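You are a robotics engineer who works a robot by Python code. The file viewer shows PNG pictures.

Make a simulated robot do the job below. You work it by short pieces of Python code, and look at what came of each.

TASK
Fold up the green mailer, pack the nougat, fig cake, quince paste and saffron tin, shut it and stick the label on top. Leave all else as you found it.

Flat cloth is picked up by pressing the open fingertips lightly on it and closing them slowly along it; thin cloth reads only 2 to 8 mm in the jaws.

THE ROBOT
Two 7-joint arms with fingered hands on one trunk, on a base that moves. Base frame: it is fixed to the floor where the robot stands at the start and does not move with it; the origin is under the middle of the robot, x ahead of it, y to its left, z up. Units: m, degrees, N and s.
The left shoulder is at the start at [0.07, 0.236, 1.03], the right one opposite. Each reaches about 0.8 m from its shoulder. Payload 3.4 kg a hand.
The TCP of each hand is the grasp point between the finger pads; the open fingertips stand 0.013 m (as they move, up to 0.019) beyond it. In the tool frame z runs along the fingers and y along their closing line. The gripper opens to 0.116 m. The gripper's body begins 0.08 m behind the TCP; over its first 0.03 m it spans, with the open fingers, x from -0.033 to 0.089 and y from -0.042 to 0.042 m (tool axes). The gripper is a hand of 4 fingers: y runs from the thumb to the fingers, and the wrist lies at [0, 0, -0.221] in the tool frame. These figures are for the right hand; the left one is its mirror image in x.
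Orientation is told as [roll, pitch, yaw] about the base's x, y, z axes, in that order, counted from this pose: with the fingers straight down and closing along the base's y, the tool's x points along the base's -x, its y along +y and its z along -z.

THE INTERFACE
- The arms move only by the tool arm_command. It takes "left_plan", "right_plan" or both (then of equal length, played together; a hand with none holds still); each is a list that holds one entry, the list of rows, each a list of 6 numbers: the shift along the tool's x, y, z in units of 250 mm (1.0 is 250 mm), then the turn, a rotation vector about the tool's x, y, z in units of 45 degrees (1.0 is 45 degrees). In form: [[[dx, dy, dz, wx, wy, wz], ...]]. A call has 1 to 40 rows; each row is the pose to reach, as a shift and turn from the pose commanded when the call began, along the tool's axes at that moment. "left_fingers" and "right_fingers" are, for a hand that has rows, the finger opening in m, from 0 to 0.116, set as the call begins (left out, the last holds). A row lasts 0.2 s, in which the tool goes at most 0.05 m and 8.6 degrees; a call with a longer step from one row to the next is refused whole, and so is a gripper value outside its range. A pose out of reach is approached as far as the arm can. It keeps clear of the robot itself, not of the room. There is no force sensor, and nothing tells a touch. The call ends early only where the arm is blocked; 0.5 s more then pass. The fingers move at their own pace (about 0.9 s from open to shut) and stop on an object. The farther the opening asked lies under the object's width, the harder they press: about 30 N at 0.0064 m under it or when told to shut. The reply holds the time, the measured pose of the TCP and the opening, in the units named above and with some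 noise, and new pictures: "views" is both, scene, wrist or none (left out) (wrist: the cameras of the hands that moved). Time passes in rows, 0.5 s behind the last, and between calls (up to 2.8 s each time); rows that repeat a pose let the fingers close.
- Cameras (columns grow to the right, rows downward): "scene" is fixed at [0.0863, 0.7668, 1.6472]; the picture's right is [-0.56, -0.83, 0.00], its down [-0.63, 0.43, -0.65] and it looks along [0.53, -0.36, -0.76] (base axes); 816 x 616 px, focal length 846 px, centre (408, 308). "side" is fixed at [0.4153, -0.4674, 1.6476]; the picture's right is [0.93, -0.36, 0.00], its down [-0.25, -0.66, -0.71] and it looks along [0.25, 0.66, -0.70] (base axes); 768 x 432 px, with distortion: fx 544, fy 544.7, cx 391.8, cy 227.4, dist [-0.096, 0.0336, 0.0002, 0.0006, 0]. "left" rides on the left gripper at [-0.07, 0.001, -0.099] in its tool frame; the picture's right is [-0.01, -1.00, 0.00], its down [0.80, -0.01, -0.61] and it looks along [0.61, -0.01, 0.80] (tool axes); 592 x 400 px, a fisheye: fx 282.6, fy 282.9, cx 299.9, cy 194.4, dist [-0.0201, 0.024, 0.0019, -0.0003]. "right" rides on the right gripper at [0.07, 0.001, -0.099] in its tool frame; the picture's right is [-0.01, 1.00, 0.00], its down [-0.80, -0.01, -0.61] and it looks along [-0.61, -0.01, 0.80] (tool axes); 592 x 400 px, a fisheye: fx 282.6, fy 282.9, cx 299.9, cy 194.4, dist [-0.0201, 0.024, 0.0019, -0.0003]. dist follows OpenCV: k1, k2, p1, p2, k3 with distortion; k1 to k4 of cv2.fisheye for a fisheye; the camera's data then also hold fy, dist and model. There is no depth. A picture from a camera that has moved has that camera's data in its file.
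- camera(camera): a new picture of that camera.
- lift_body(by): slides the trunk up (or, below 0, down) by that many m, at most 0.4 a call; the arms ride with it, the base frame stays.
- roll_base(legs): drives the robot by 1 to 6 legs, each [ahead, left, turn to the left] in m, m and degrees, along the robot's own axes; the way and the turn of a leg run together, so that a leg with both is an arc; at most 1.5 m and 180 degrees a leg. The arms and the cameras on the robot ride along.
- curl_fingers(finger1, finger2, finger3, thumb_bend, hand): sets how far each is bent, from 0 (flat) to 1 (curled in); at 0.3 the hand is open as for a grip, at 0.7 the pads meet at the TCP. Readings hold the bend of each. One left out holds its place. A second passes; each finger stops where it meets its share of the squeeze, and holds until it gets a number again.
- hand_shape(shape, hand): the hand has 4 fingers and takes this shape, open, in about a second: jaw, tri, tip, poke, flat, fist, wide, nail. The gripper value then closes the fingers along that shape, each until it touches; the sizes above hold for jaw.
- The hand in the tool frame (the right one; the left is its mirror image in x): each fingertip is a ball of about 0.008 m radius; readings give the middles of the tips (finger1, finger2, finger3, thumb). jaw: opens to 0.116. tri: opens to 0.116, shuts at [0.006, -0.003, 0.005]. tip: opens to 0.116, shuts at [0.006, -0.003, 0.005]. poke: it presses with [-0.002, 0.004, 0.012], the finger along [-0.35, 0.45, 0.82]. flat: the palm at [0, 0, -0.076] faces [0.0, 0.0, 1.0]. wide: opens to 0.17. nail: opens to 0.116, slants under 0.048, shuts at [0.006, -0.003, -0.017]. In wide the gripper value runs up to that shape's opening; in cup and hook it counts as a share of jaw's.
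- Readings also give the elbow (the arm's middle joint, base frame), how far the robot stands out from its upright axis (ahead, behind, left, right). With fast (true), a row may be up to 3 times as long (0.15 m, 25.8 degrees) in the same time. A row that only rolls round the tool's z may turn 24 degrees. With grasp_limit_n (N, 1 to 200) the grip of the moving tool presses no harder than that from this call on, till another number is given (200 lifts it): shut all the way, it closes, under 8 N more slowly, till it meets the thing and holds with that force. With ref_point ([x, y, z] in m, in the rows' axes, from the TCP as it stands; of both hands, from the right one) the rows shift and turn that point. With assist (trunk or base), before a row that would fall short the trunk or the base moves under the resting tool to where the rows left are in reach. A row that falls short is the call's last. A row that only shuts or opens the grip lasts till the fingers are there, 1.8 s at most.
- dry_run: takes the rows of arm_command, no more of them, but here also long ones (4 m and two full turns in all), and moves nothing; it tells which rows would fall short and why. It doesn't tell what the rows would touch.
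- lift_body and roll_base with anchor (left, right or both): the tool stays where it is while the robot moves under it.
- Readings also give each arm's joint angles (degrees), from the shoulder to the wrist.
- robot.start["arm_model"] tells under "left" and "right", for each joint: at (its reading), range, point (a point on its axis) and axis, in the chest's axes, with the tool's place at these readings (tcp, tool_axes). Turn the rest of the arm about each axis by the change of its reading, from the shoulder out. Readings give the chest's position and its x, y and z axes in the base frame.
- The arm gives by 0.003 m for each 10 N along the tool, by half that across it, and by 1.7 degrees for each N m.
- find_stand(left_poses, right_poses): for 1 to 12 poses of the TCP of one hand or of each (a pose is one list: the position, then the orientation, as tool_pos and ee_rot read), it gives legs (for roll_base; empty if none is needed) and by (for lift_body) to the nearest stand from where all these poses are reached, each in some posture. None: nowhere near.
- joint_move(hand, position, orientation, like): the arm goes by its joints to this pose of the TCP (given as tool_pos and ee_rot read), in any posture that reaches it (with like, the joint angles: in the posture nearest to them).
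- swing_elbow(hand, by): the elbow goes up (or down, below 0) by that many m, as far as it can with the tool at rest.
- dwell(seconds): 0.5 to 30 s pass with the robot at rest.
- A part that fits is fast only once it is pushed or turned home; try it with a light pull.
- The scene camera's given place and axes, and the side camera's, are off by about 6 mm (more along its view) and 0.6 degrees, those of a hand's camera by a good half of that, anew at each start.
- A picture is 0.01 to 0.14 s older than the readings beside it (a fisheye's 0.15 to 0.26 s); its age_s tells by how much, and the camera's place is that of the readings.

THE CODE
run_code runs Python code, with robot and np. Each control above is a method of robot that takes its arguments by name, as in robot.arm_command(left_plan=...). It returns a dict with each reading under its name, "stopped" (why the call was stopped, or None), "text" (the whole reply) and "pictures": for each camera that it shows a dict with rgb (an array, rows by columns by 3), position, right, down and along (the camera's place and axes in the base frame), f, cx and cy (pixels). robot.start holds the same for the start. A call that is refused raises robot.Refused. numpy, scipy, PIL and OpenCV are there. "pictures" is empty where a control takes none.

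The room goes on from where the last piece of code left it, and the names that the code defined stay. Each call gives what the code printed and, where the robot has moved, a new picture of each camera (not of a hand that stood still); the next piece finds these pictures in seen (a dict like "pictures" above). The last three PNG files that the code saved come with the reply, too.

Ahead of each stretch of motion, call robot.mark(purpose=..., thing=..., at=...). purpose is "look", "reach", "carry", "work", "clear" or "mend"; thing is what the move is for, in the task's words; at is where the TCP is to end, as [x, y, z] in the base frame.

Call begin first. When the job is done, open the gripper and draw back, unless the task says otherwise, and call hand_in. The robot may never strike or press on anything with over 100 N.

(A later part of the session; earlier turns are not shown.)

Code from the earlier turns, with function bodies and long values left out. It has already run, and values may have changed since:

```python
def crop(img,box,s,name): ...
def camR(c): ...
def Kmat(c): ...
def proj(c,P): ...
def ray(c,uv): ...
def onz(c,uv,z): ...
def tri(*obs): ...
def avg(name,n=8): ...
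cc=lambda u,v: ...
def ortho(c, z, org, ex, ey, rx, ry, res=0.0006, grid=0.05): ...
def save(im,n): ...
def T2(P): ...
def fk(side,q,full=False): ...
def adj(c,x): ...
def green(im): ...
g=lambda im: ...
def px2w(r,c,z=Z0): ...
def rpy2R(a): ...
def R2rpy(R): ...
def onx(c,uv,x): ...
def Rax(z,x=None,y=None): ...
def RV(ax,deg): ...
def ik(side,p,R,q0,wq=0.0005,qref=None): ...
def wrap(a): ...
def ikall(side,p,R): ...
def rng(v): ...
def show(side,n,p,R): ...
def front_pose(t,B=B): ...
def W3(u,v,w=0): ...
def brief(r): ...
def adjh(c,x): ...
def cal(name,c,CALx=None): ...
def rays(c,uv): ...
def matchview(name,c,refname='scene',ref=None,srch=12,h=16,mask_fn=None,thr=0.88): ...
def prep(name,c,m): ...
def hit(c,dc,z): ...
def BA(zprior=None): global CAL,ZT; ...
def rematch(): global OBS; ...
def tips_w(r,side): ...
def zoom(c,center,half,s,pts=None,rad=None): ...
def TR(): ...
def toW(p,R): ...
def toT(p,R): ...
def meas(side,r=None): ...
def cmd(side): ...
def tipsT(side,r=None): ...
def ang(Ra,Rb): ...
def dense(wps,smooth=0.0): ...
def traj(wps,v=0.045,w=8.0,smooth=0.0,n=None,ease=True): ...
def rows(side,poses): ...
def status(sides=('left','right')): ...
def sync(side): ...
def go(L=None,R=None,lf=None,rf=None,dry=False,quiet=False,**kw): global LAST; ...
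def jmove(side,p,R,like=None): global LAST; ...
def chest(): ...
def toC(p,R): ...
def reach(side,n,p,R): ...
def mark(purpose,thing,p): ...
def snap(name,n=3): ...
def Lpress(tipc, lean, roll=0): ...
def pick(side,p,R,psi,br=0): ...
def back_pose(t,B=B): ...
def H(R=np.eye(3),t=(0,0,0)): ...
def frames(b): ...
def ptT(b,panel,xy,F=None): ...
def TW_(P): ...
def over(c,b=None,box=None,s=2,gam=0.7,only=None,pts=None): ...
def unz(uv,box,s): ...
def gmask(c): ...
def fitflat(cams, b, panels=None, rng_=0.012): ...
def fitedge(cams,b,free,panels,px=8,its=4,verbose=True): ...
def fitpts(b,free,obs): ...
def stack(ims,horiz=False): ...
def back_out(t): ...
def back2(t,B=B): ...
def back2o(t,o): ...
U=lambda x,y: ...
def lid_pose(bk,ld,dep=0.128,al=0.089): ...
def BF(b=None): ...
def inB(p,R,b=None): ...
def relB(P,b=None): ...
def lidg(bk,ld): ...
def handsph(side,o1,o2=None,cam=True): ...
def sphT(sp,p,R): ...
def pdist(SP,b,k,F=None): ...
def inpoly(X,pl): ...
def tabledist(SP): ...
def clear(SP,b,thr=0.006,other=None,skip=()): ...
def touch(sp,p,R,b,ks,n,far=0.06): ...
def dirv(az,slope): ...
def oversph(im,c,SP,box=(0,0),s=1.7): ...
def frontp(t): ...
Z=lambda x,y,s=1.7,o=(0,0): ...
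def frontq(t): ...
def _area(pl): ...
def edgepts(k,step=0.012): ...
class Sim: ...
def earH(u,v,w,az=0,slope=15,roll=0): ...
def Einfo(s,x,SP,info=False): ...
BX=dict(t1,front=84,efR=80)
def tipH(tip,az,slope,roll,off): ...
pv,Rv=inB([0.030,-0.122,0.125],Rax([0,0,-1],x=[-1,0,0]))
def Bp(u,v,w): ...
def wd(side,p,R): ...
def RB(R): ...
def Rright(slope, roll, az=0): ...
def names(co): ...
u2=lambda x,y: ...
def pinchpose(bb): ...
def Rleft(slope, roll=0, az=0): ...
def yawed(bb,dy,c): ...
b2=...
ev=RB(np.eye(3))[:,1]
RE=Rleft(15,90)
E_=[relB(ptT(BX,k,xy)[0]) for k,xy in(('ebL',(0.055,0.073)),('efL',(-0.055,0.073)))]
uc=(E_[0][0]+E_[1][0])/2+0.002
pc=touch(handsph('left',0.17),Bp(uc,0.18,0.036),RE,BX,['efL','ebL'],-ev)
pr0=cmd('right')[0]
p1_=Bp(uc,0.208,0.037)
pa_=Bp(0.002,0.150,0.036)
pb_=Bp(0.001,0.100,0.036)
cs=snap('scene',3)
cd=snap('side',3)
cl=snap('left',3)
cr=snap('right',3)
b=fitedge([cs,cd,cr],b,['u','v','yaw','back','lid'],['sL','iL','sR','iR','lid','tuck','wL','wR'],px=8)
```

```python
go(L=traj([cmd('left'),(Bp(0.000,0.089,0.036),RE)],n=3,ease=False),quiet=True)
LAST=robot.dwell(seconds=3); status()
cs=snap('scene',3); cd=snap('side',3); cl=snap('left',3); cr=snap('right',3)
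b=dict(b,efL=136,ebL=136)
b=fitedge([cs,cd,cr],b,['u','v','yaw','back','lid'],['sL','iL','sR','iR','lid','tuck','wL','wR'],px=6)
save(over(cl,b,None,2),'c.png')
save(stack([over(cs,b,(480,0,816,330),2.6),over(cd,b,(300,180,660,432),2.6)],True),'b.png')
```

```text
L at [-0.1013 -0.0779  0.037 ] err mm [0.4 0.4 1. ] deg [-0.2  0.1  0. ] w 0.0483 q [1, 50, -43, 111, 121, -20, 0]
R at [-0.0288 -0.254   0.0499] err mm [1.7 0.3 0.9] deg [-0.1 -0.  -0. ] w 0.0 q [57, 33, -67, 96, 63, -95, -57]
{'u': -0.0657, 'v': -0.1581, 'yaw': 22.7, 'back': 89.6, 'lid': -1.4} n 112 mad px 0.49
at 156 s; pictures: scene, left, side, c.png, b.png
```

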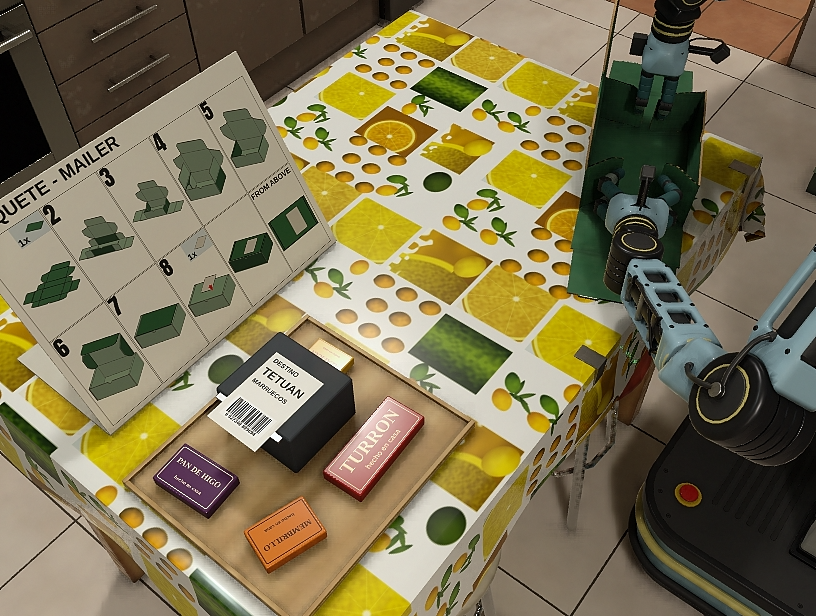

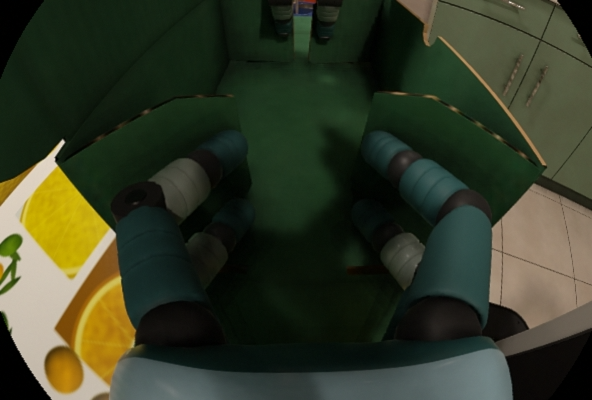

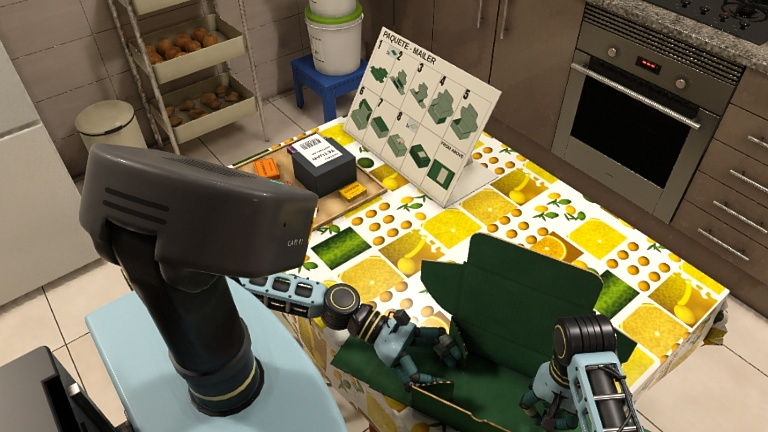

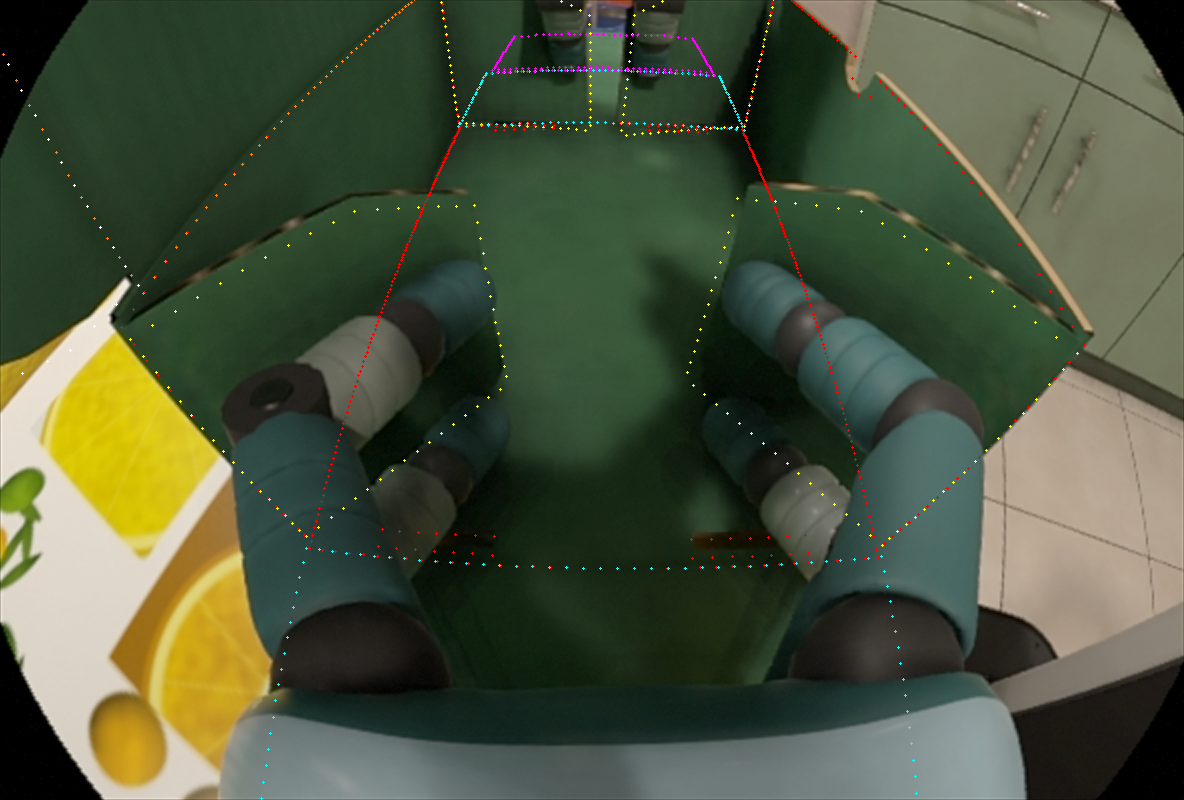

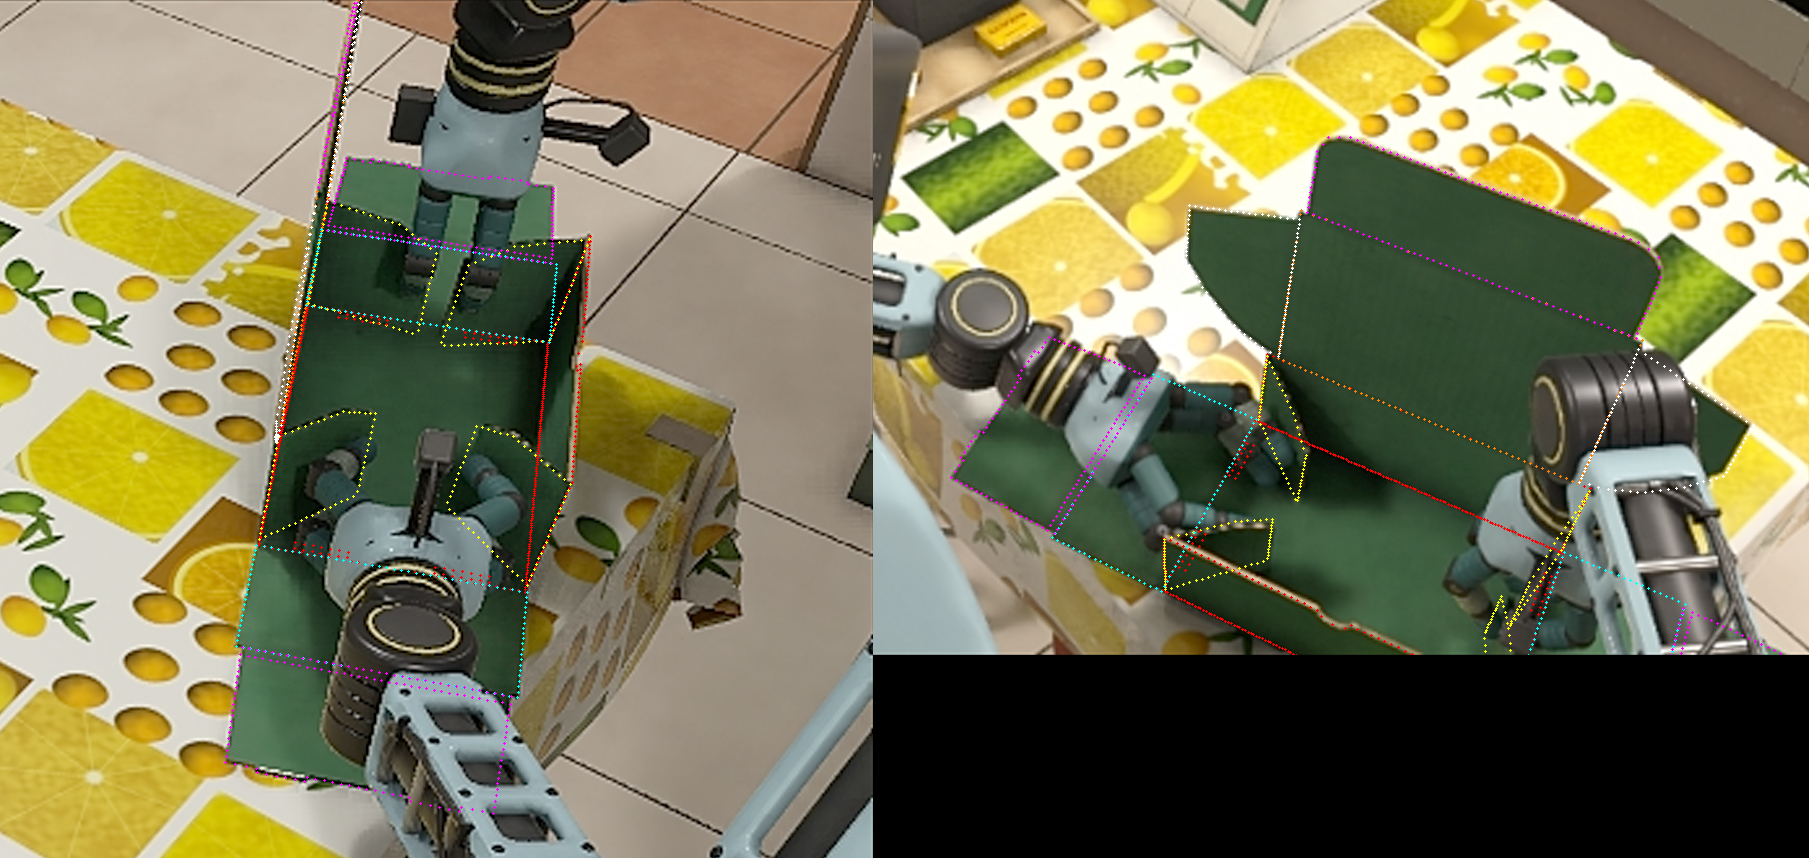

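```python
BX.update({k:b[k] for k in('u','v','yaw','back','lid')}); BX.update(efL=77,ebL=77)
ev=RB(np.eye(3))[:,1]; eu=RB(np.eye(3))[:,0]; ew=np.array([0,0,1.])
sp0=handsph('left',0.008); RS=Rleft(10,0)
print('corner',ptT(BX,'iL',(-0.0705,0.0815)).round(4))
pc=touch(sp0,Bp(-0.081,0.2795,-0.03),RS,BX,['iL'],ew); print('contact',relB(pc),clear(sphT(sp0,pc,RS),BX,0.012))
Eg=lambda th:ptT(dict(BX,sL=th),'iL',(-0.062,0.0815))[0]
offE=pc-Eg(0)
pl0,Rl0=cmd('left')
wL=[(pl0,Rl0),(Bp(0.0,0.16,0.048),Rleft(15,88)),(Bp(-0.04,0.27,0.072),Rleft(12,40)),(Bp(-0.081,0.335,0.035),Rleft(10,4)),(Bp(-0.081,0.325,-0.04),RS),(Bp(-0.081,0.305,-0.041),RS)]
t1=traj(wL,v=0.035,smooth=0.012)
for i,(p,R) in enumerate(t1):
    print((relB(p)*1000).round(), clear(sphT(handsph('left',max(0.008,0.048-0.02*i)),p,R),BX,0.01),end=' '); reach('left','',p,R)
t2=traj([wL[-1],(pc-0.008*ew,RS),(pc,RS)],v=0.008,smooth=0.002)+[(Eg(a)+offE,RS) for a in(1.5,3,5,7.5,10,13,16,20,25,30,35,40,45)]
for p,R in t2: print((relB(p)*1000).round(), tabledist(sphT(sp0,p,R)).min().round(4))
r=robot.dry_run(left_plan=[rows('left',t1+t2)]); print(len(t1+t2),r['text'][:300])
```

```text
corner [[-0.2426  0.082   0.001 ]]
contact [-0.081   0.2795 -0.0427] {'iL': (0.0, 6), 'table': (8.5, 0)}
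[ -2. 105.  39.] {'base': (8.9, 32), 'efL': (-8.5, 36), 'ebL': (-8.6, 4)} l  d=0.37 b0: -24..78 90..123 | b1: 21..33 69..123 ('best', [12, 0, -20, 10, -2, 112, 81, -62, 9, 32])
[ -1. 139.  44.] {'efL': (-7.9, 48), 'ebL': (-7.8, 16)} l  d=0.36 b0: -21..81 96..120 | b1: 69..120 ('best', [9, 0, -23, 7, 6, 114, 82, -70, 6, 30])
[ -3. 169.  50.] {} l  d=0.36 b0: -21..81 99..117 | b1: 60..117 ('best', [9, 0, -25, 6, 12, 116, 84, -76, 0, 28])
[-10. 188.  54.] {} l  d=0.35 b0: -21..81 102..114 | b1: -21..-3 33..114 | b3: 87..87 ('best', [9, 0, -27, 5, 16, 118, 86, -79, -9, 26])
[-17. 206.  58.] {} l  d=0.34 b0: -21..84 105..114 | b1: -21..114 ('best', [9, 0, -29, 3, 19, 119, 88, -82, -18, 25])
[-23. 224.  62.] {} l  d=0.34 b0: -18..84 108..111 | b1: -18..111 | b3: 102..102 ('best', [9, 0, -30, 2, 23, 120, 90, -86, -27, 24])
[-30. 242.  66.] {} l  d=0.34 b0: -18..87 111..111 | b1: -18..111 ('best', [12, 0, -33, 3, 26, 120, 93, -87, -36, 24])
[-36. 260.  70.] {} l  d=0.34 b0: -12..87 117..117 | b1: -12..93 117..117 | b2: 114..144 | b3: 111..144 ('best', [12, 0, -33, 1, 30, 120, 95, -91, -45, 24])
[-44. 276.  68.] {} l  d=0.34 b0: -9..84 123..123 | b1: -9..84 123..123 | b2: 117..147 | b3: 114..147 ('best', [18, 0, -37, 4, 31, 120, 99, -90, -55, 24])
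[-53. 291.  60.] {} l  d=0.35 b0: -6..81 126..126 | b1: -6..81 126..126 | b2: 120..147 | b3: 117..147 ('best', [120, 3, 43, 94, -110, 118, 20, 47, 43, 26])
[-62. 305.  52.] {} l  d=0.36 b0: 0..81 129..129 | b1: 0..81 129..129 | b2: 123..144 | b3: 120..144 ('best', [126, 3, 11, 94, -82, 116, 24, 51, 30, 28])
[-71. 319.  44.] {} l  d=0.37 b0: 3..78 132..132 | b1: 3..78 132..132 | b2: 126..141 | b3: 126..144 ('best', [129, 3, 20, 93, -93, 113, 23, 55, 20, 31])
[-80. 333.  32.] {} l  d=0.38 b0: 6..81 | b1: 6..81 135..135 | b2: 132..132 | b3: 132..138 ('best', [132, 3, 35, 92, -111, 110, 23, 58, 11, 34])
[-81. 330.  -2.] {} l  d=0.41 b0: 3..93 | b1: 3..138 | b3: 126..126 ('best', [129, 1, -11, 84, -65, 103, 21, 58, 9, 41])
[-81. 321. -35.] {} l  d=0.43 b0: -3..93 | b1: -3..147 | b3: 114..120 ('best', [123, 1, -11, 76, -64, 95, 16, 57, 9, 49])
[-81. 305. -41.] {} l  d=0.43 b0: -6..90 | b1: -6..144 | b3: 108..117 ('best', [117, 1, -14, 73, -58, 95, 13, 55, 11, 49])
[-81. 302. -42.] 0.0171
[-81. 296. -45.] 0.0147
[-81. 289. -47.] 0.0123
[-81. 283. -49.] 0.0098
[-81. 280. -46.] 0.0085
[-81. 280. -43.] 0.0085
[-81. 279. -38.] 0.0084
[-81. 279. -34.] 0.0084
[-81. 279. -28.] 0.0082
[-81. 278. -20.] 0.0079
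[-81. 277. -13.] 0.0075
[-81. 275.  -4.] 0.0079
[-81. 273.   5.] 0.0073
[-81. 269.  16.] 0.0068
[-81. 263.  30.] 0.0116
[-81. 256.  44.] 0.0169
[-81. 248.  56.] 0.0216
[-81. 239.  68.] 0.0292
[-81. 229.  79.] 0.0379
35 every row is in reach
left fingertips at the last pose, as now bent (base frame): [[0.521, -0.001, 0.86], [0.549, 0.024, 0.86], [0.542, 0.032, 0.797], [0.515, 0.008, 0.797]]
at 156 s; pictures: scene, side
```

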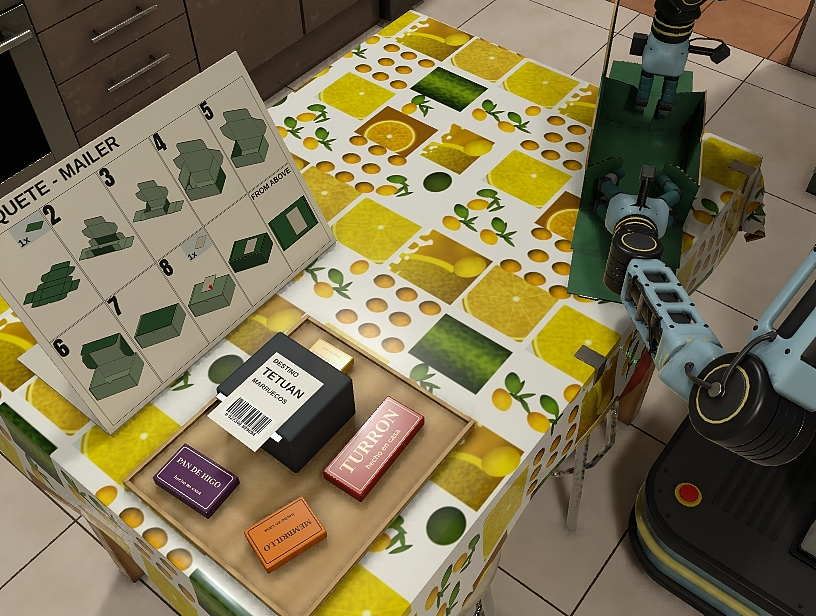

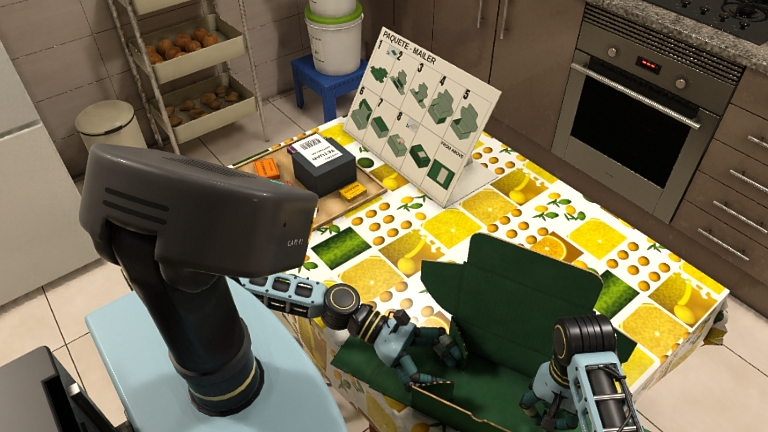

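```python
mark('reach','green mailer (left side wall)',wL[-1][0])
go(L=t1,lf=0.008)
cs=snap('scene',3); cd=snap('side',3); cl=snap('left',3); cr=snap('right',3)
b=fitedge([cs,cd,cr],BX,['u','v','yaw','back','lid'],['sL','iL','sR','iR','lid','tuck','wL','wR'],px=6)
save(over(cl,b,None,2),'c.png')
save(stack([over(cs,b,(480,50,816,380),2.6),over(cd,b,(300,180,660,432),2.6)],True),'b.png'); save(over(cr,b,None,2,gam=0.5),'a.png')
```

```text
L at [-0.2577  0.0919 -0.0408] err mm [ 0.5 -0.2  0.2] deg [-0.3  0.1 -0.1] w 0.0099 q [-44, 26, 11, 96, 122, -73, -122]
R at [-0.0288 -0.2539  0.0502] err mm [1.6 0.4 1.2] deg [-0.1 -0.  -0. ] w 0.0 q [57, 33, -67, 96, 63, -95, -57]
{'u': -0.0662, 'v': -0.1558, 'yaw': 22.4, 'back': 88.8, 'lid': -0.9} n 159 mad px 0.50
at 160 s; pictures: scene, left, side, c.png, b.png, a.png
```

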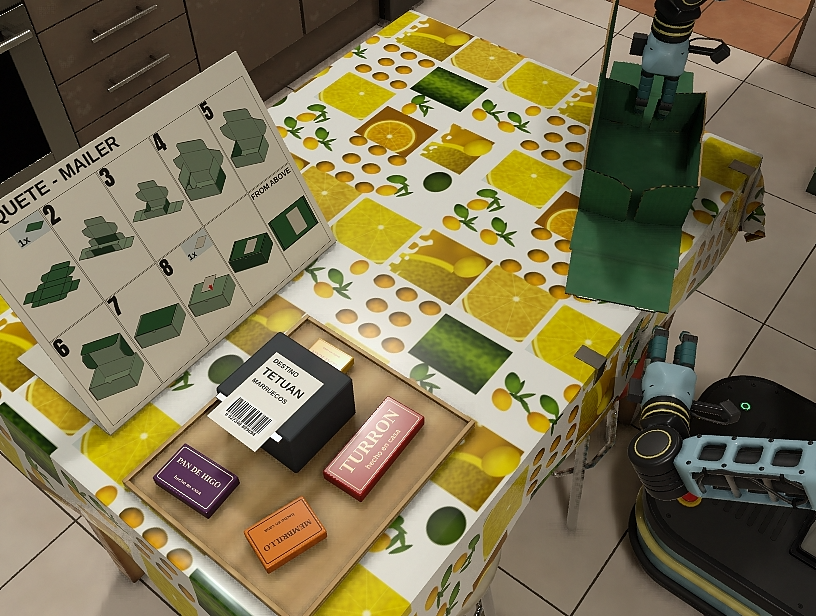

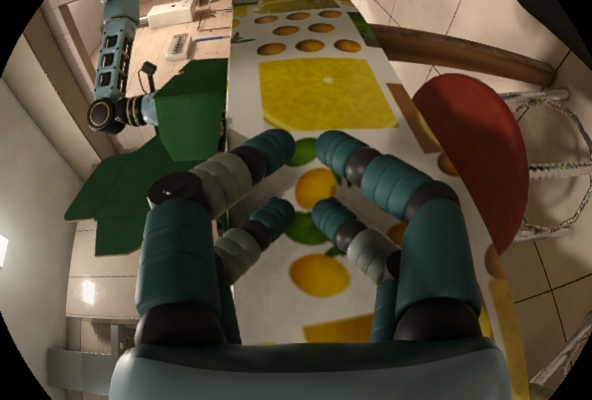

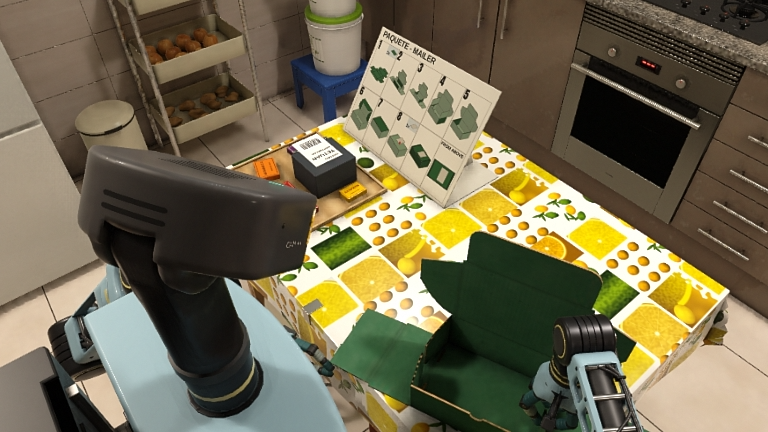

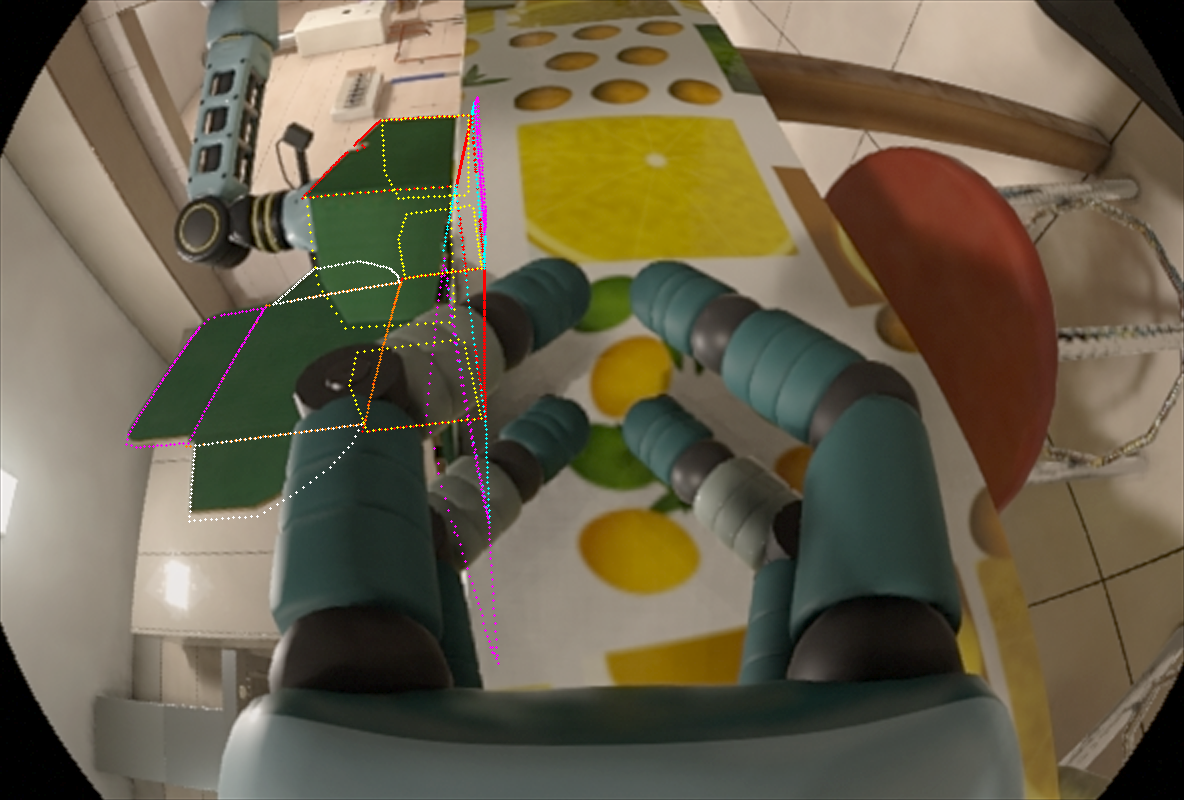

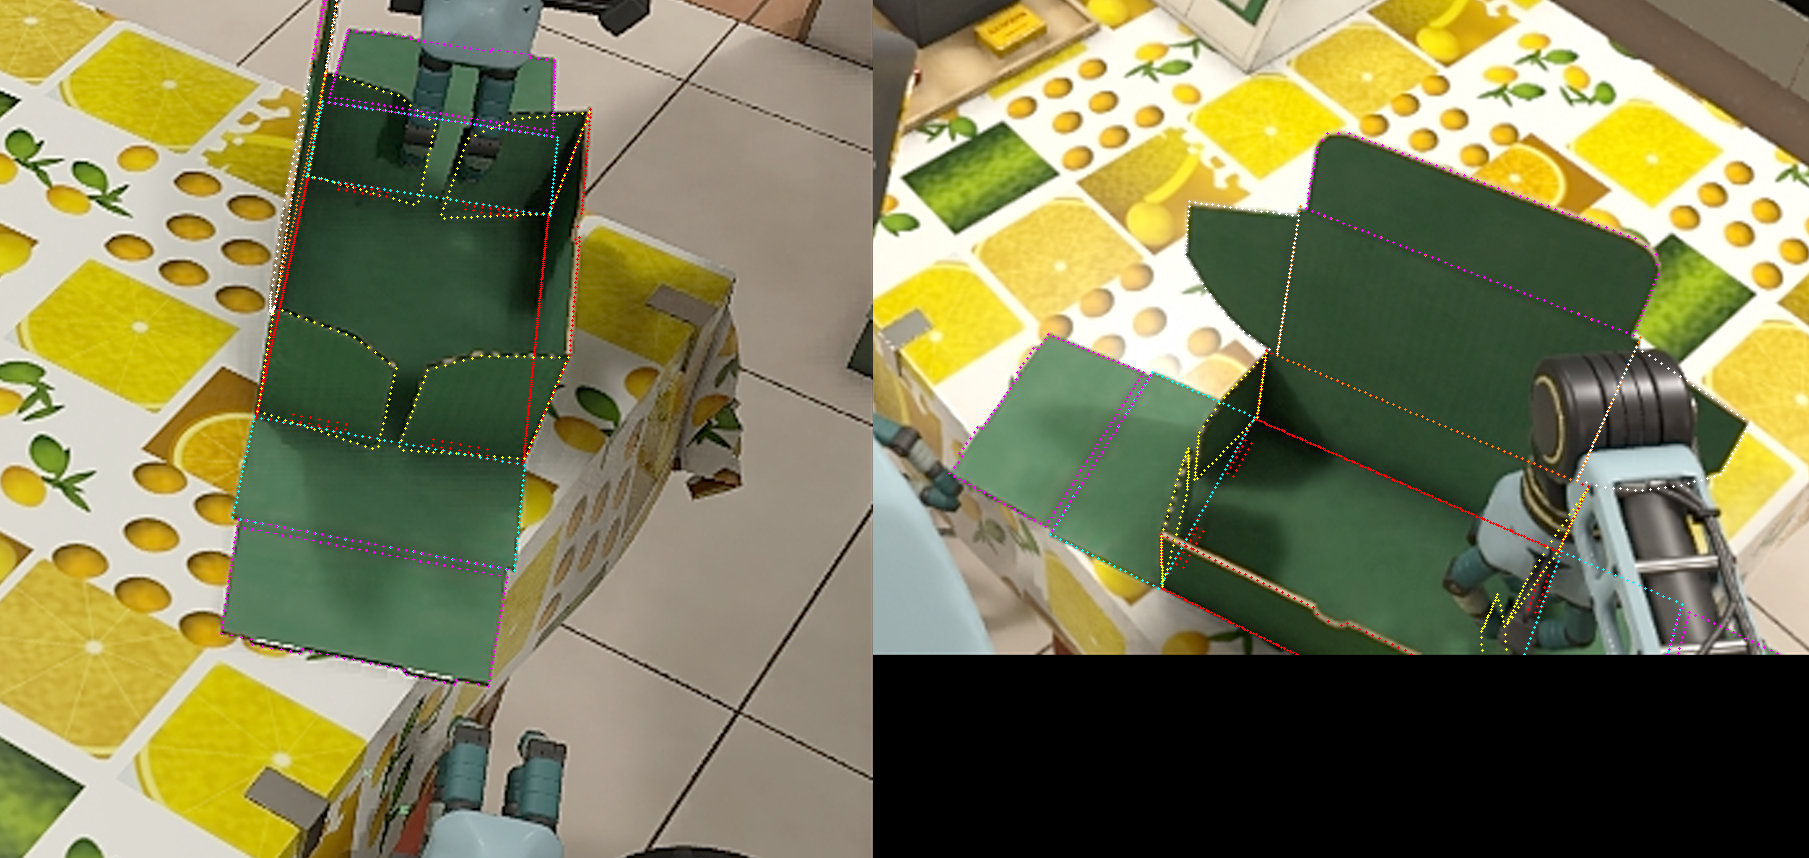

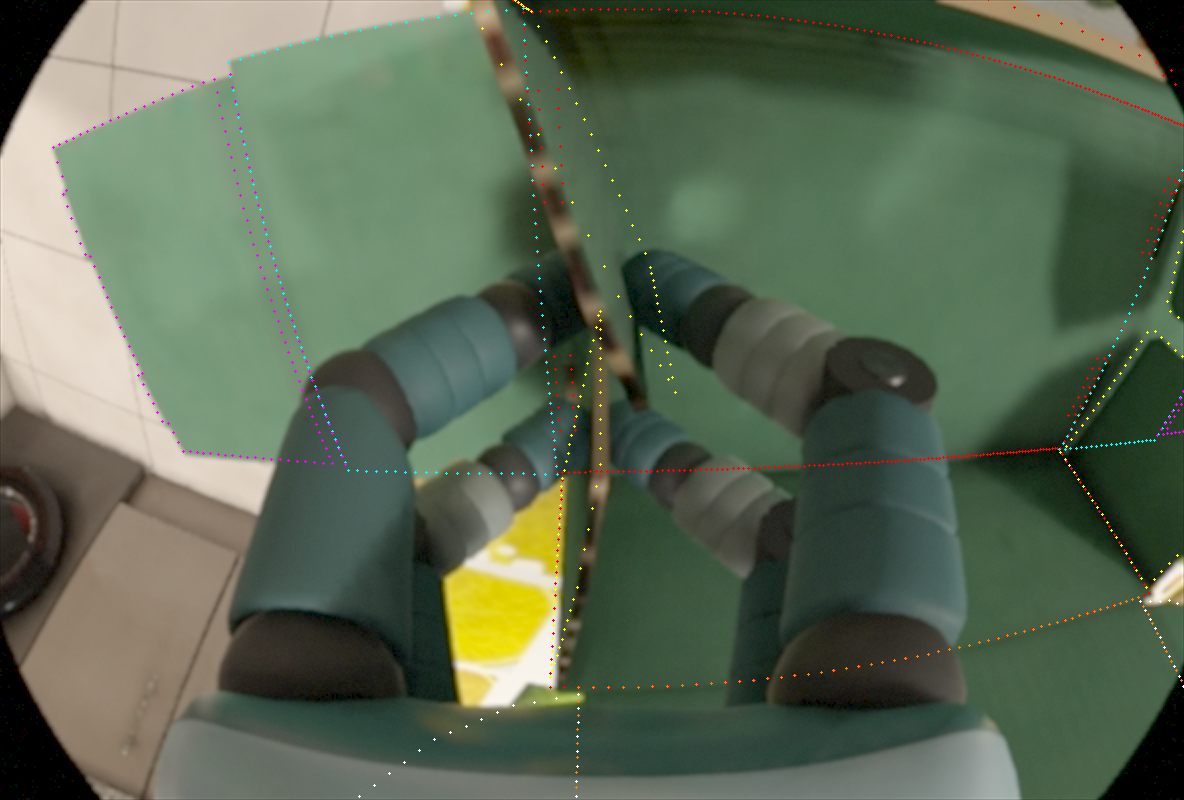

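```python
BX.update({k:b[k] for k in('u','v','yaw','back','lid')}); BX.update(efL=76,ebL=76,efR=108,ebR=100)
ev=RB(np.eye(3))[:,1]; eu=RB(np.eye(3))[:,0]; RS=Rleft(10,0)
pc=touch(sp0,Bp(-0.0815,0.281,-0.03),RS,BX,['iL'],ew); print('contact',relB(pc),clear(sphT(sp0,pc,RS),BX,0.012)); offE=pc-Eg(0)
t2=traj([cmd('left'),(pc-0.007*ew,RS),(pc,RS)],v=0.008,smooth=0.002,ease=False)+[(Eg(a)+offE,RS) for a in(1.5,3,5,7.5,10,13,16,20,24,28)]
mark('work','green mailer (left side wall)',t2[-1][0])
go(L=t2)
cs=snap('scene',3); cd=snap('side',3); cl=snap('left',3); cr=snap('right',3)
b=dict(BX,sL=28,efL=86,ebL=86)
save(over(cl,b,None,2),'c.png')
save(stack([over(cs,b,(480,50,816,380),2.6),over(cd,b,(300,180,660,432),2.6)],True),'b.png'); save(over(cr,b,None,2,gam=0.5),'a.png')
```

```text
contact [-0.0815  0.281  -0.0412] {'iL': (0.1, 6), 'table': (8.6, 0)}
L at [-0.2414  0.0552  0.04  ] err mm [-0.6  0.8  0.2] deg [-0.2  0.2  0.2] w 0.0099 q [-52, 29, 14, 118, 120, -63, -109]
R at [-0.0289 -0.2537  0.0503] err mm [1.6 0.5 1.3] deg [-0.1 -0.  -0. ] w 0.0 q [57, 33, -67, 96, 63, -95, -57]
at 163 s; pictures: scene, left, side, c.png, b.png, a.png
```

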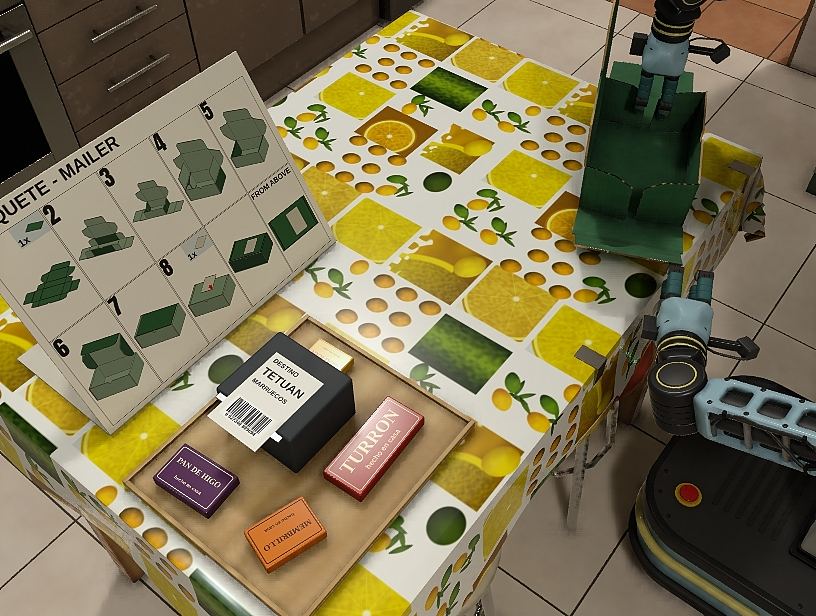

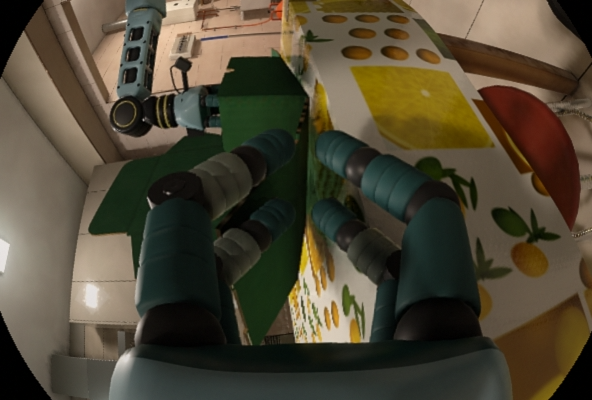

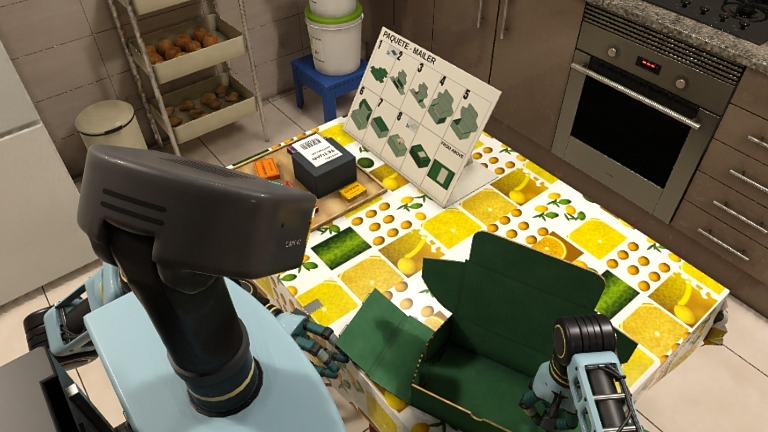

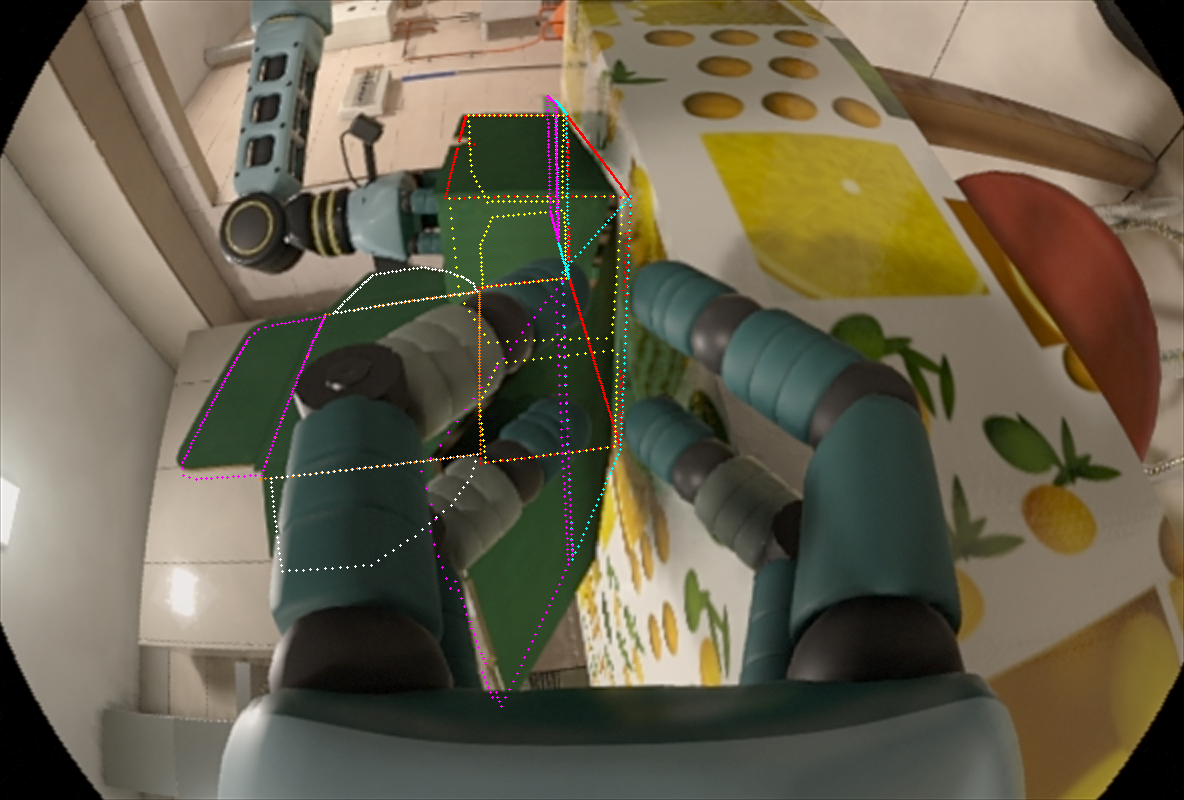

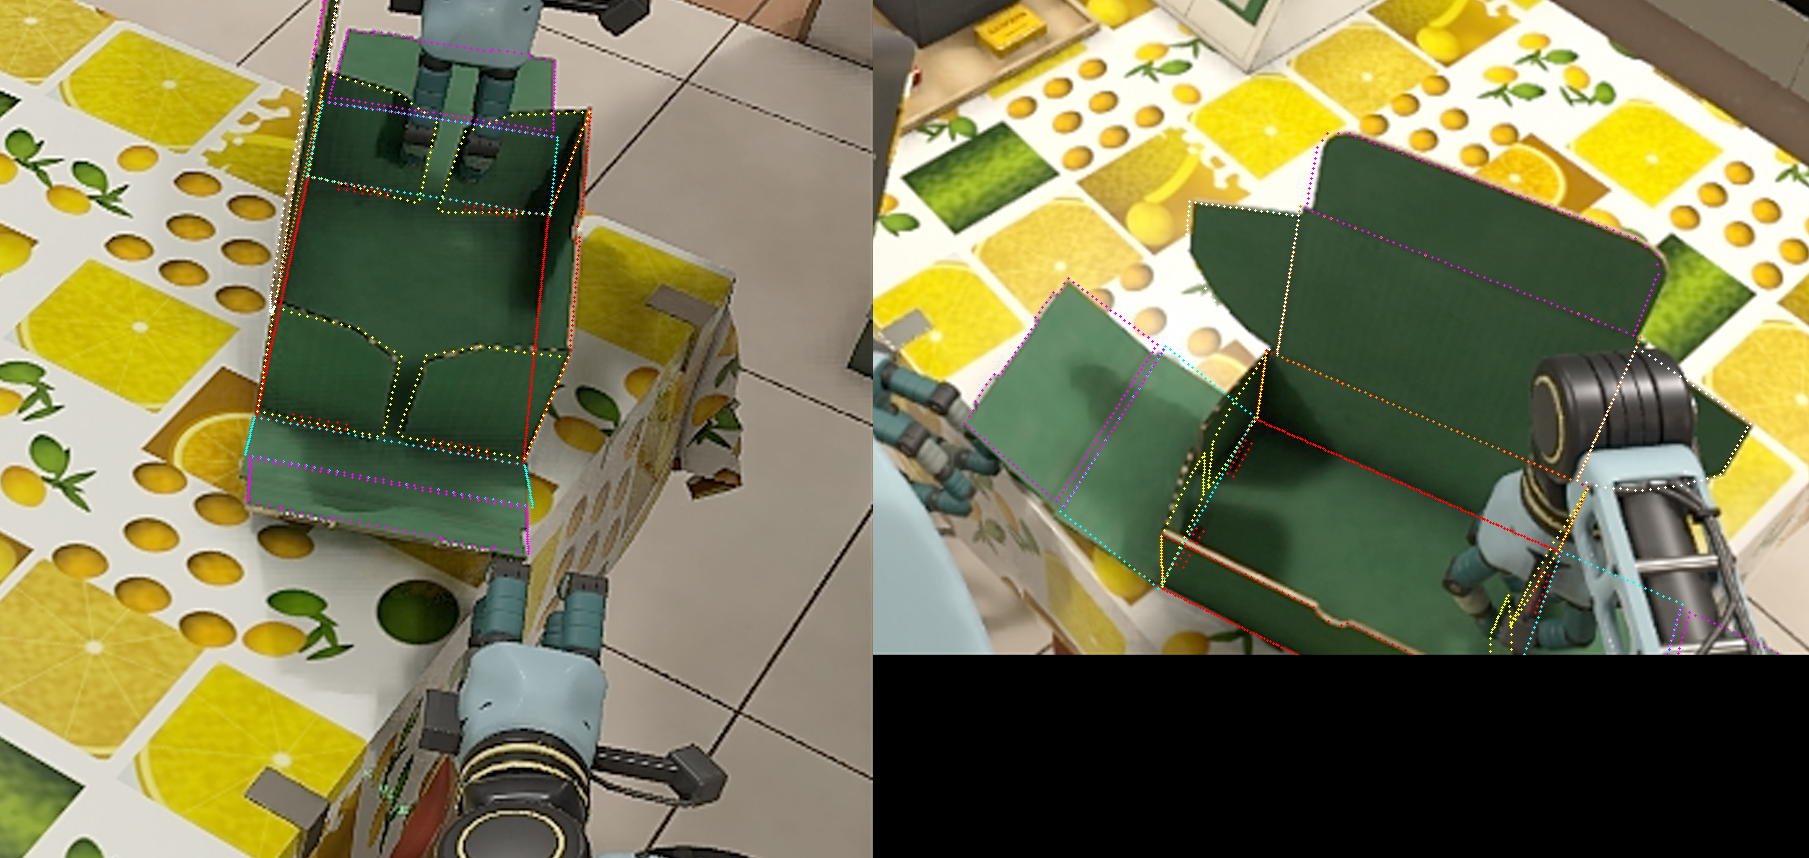

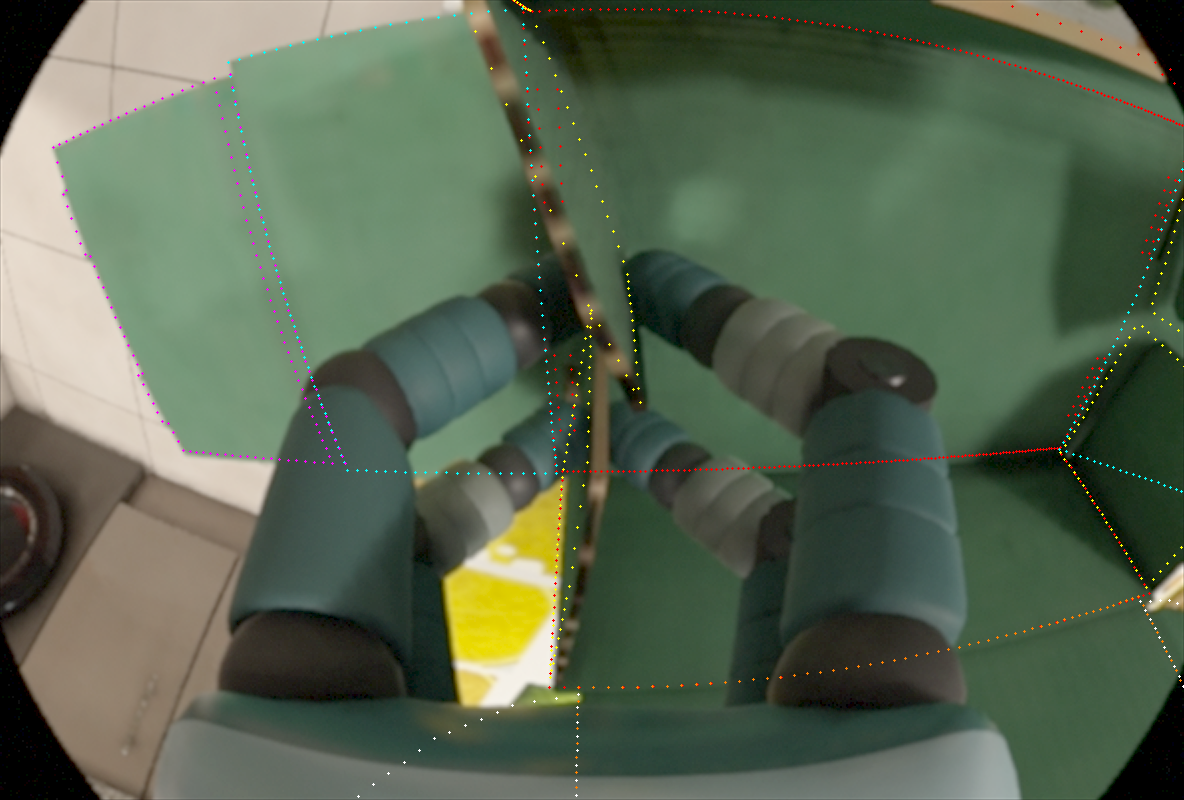

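```python
b=dict(BX,sL=22,tL=6,iL=6,roll=0.5)
b=fitedge([cs,cd,cl],b,['sL','iL','roll'],['sL','iL','lid','tuck','wL','wR'],px=7)
save(stack([over(cs,b,(550,150,730,290),6),over(cd,b,(320,270,480,420),5.6)],True),'b.png')
save(stack([over(cs,None,(550,150,730,290),6,gam=0.6),over(cd,None,(320,270,480,420),5.6,gam=0.6)],True),'a.png')
save(over(cl,None,(190,30,390,230),5,gam=0.5),'c.png')
```

```text
{'sL': 18.5, 'iL': 8.6, 'roll': 0.8} n 107 mad px 0.47
at 163 s; pictures: b.png, a.png, c.png
```

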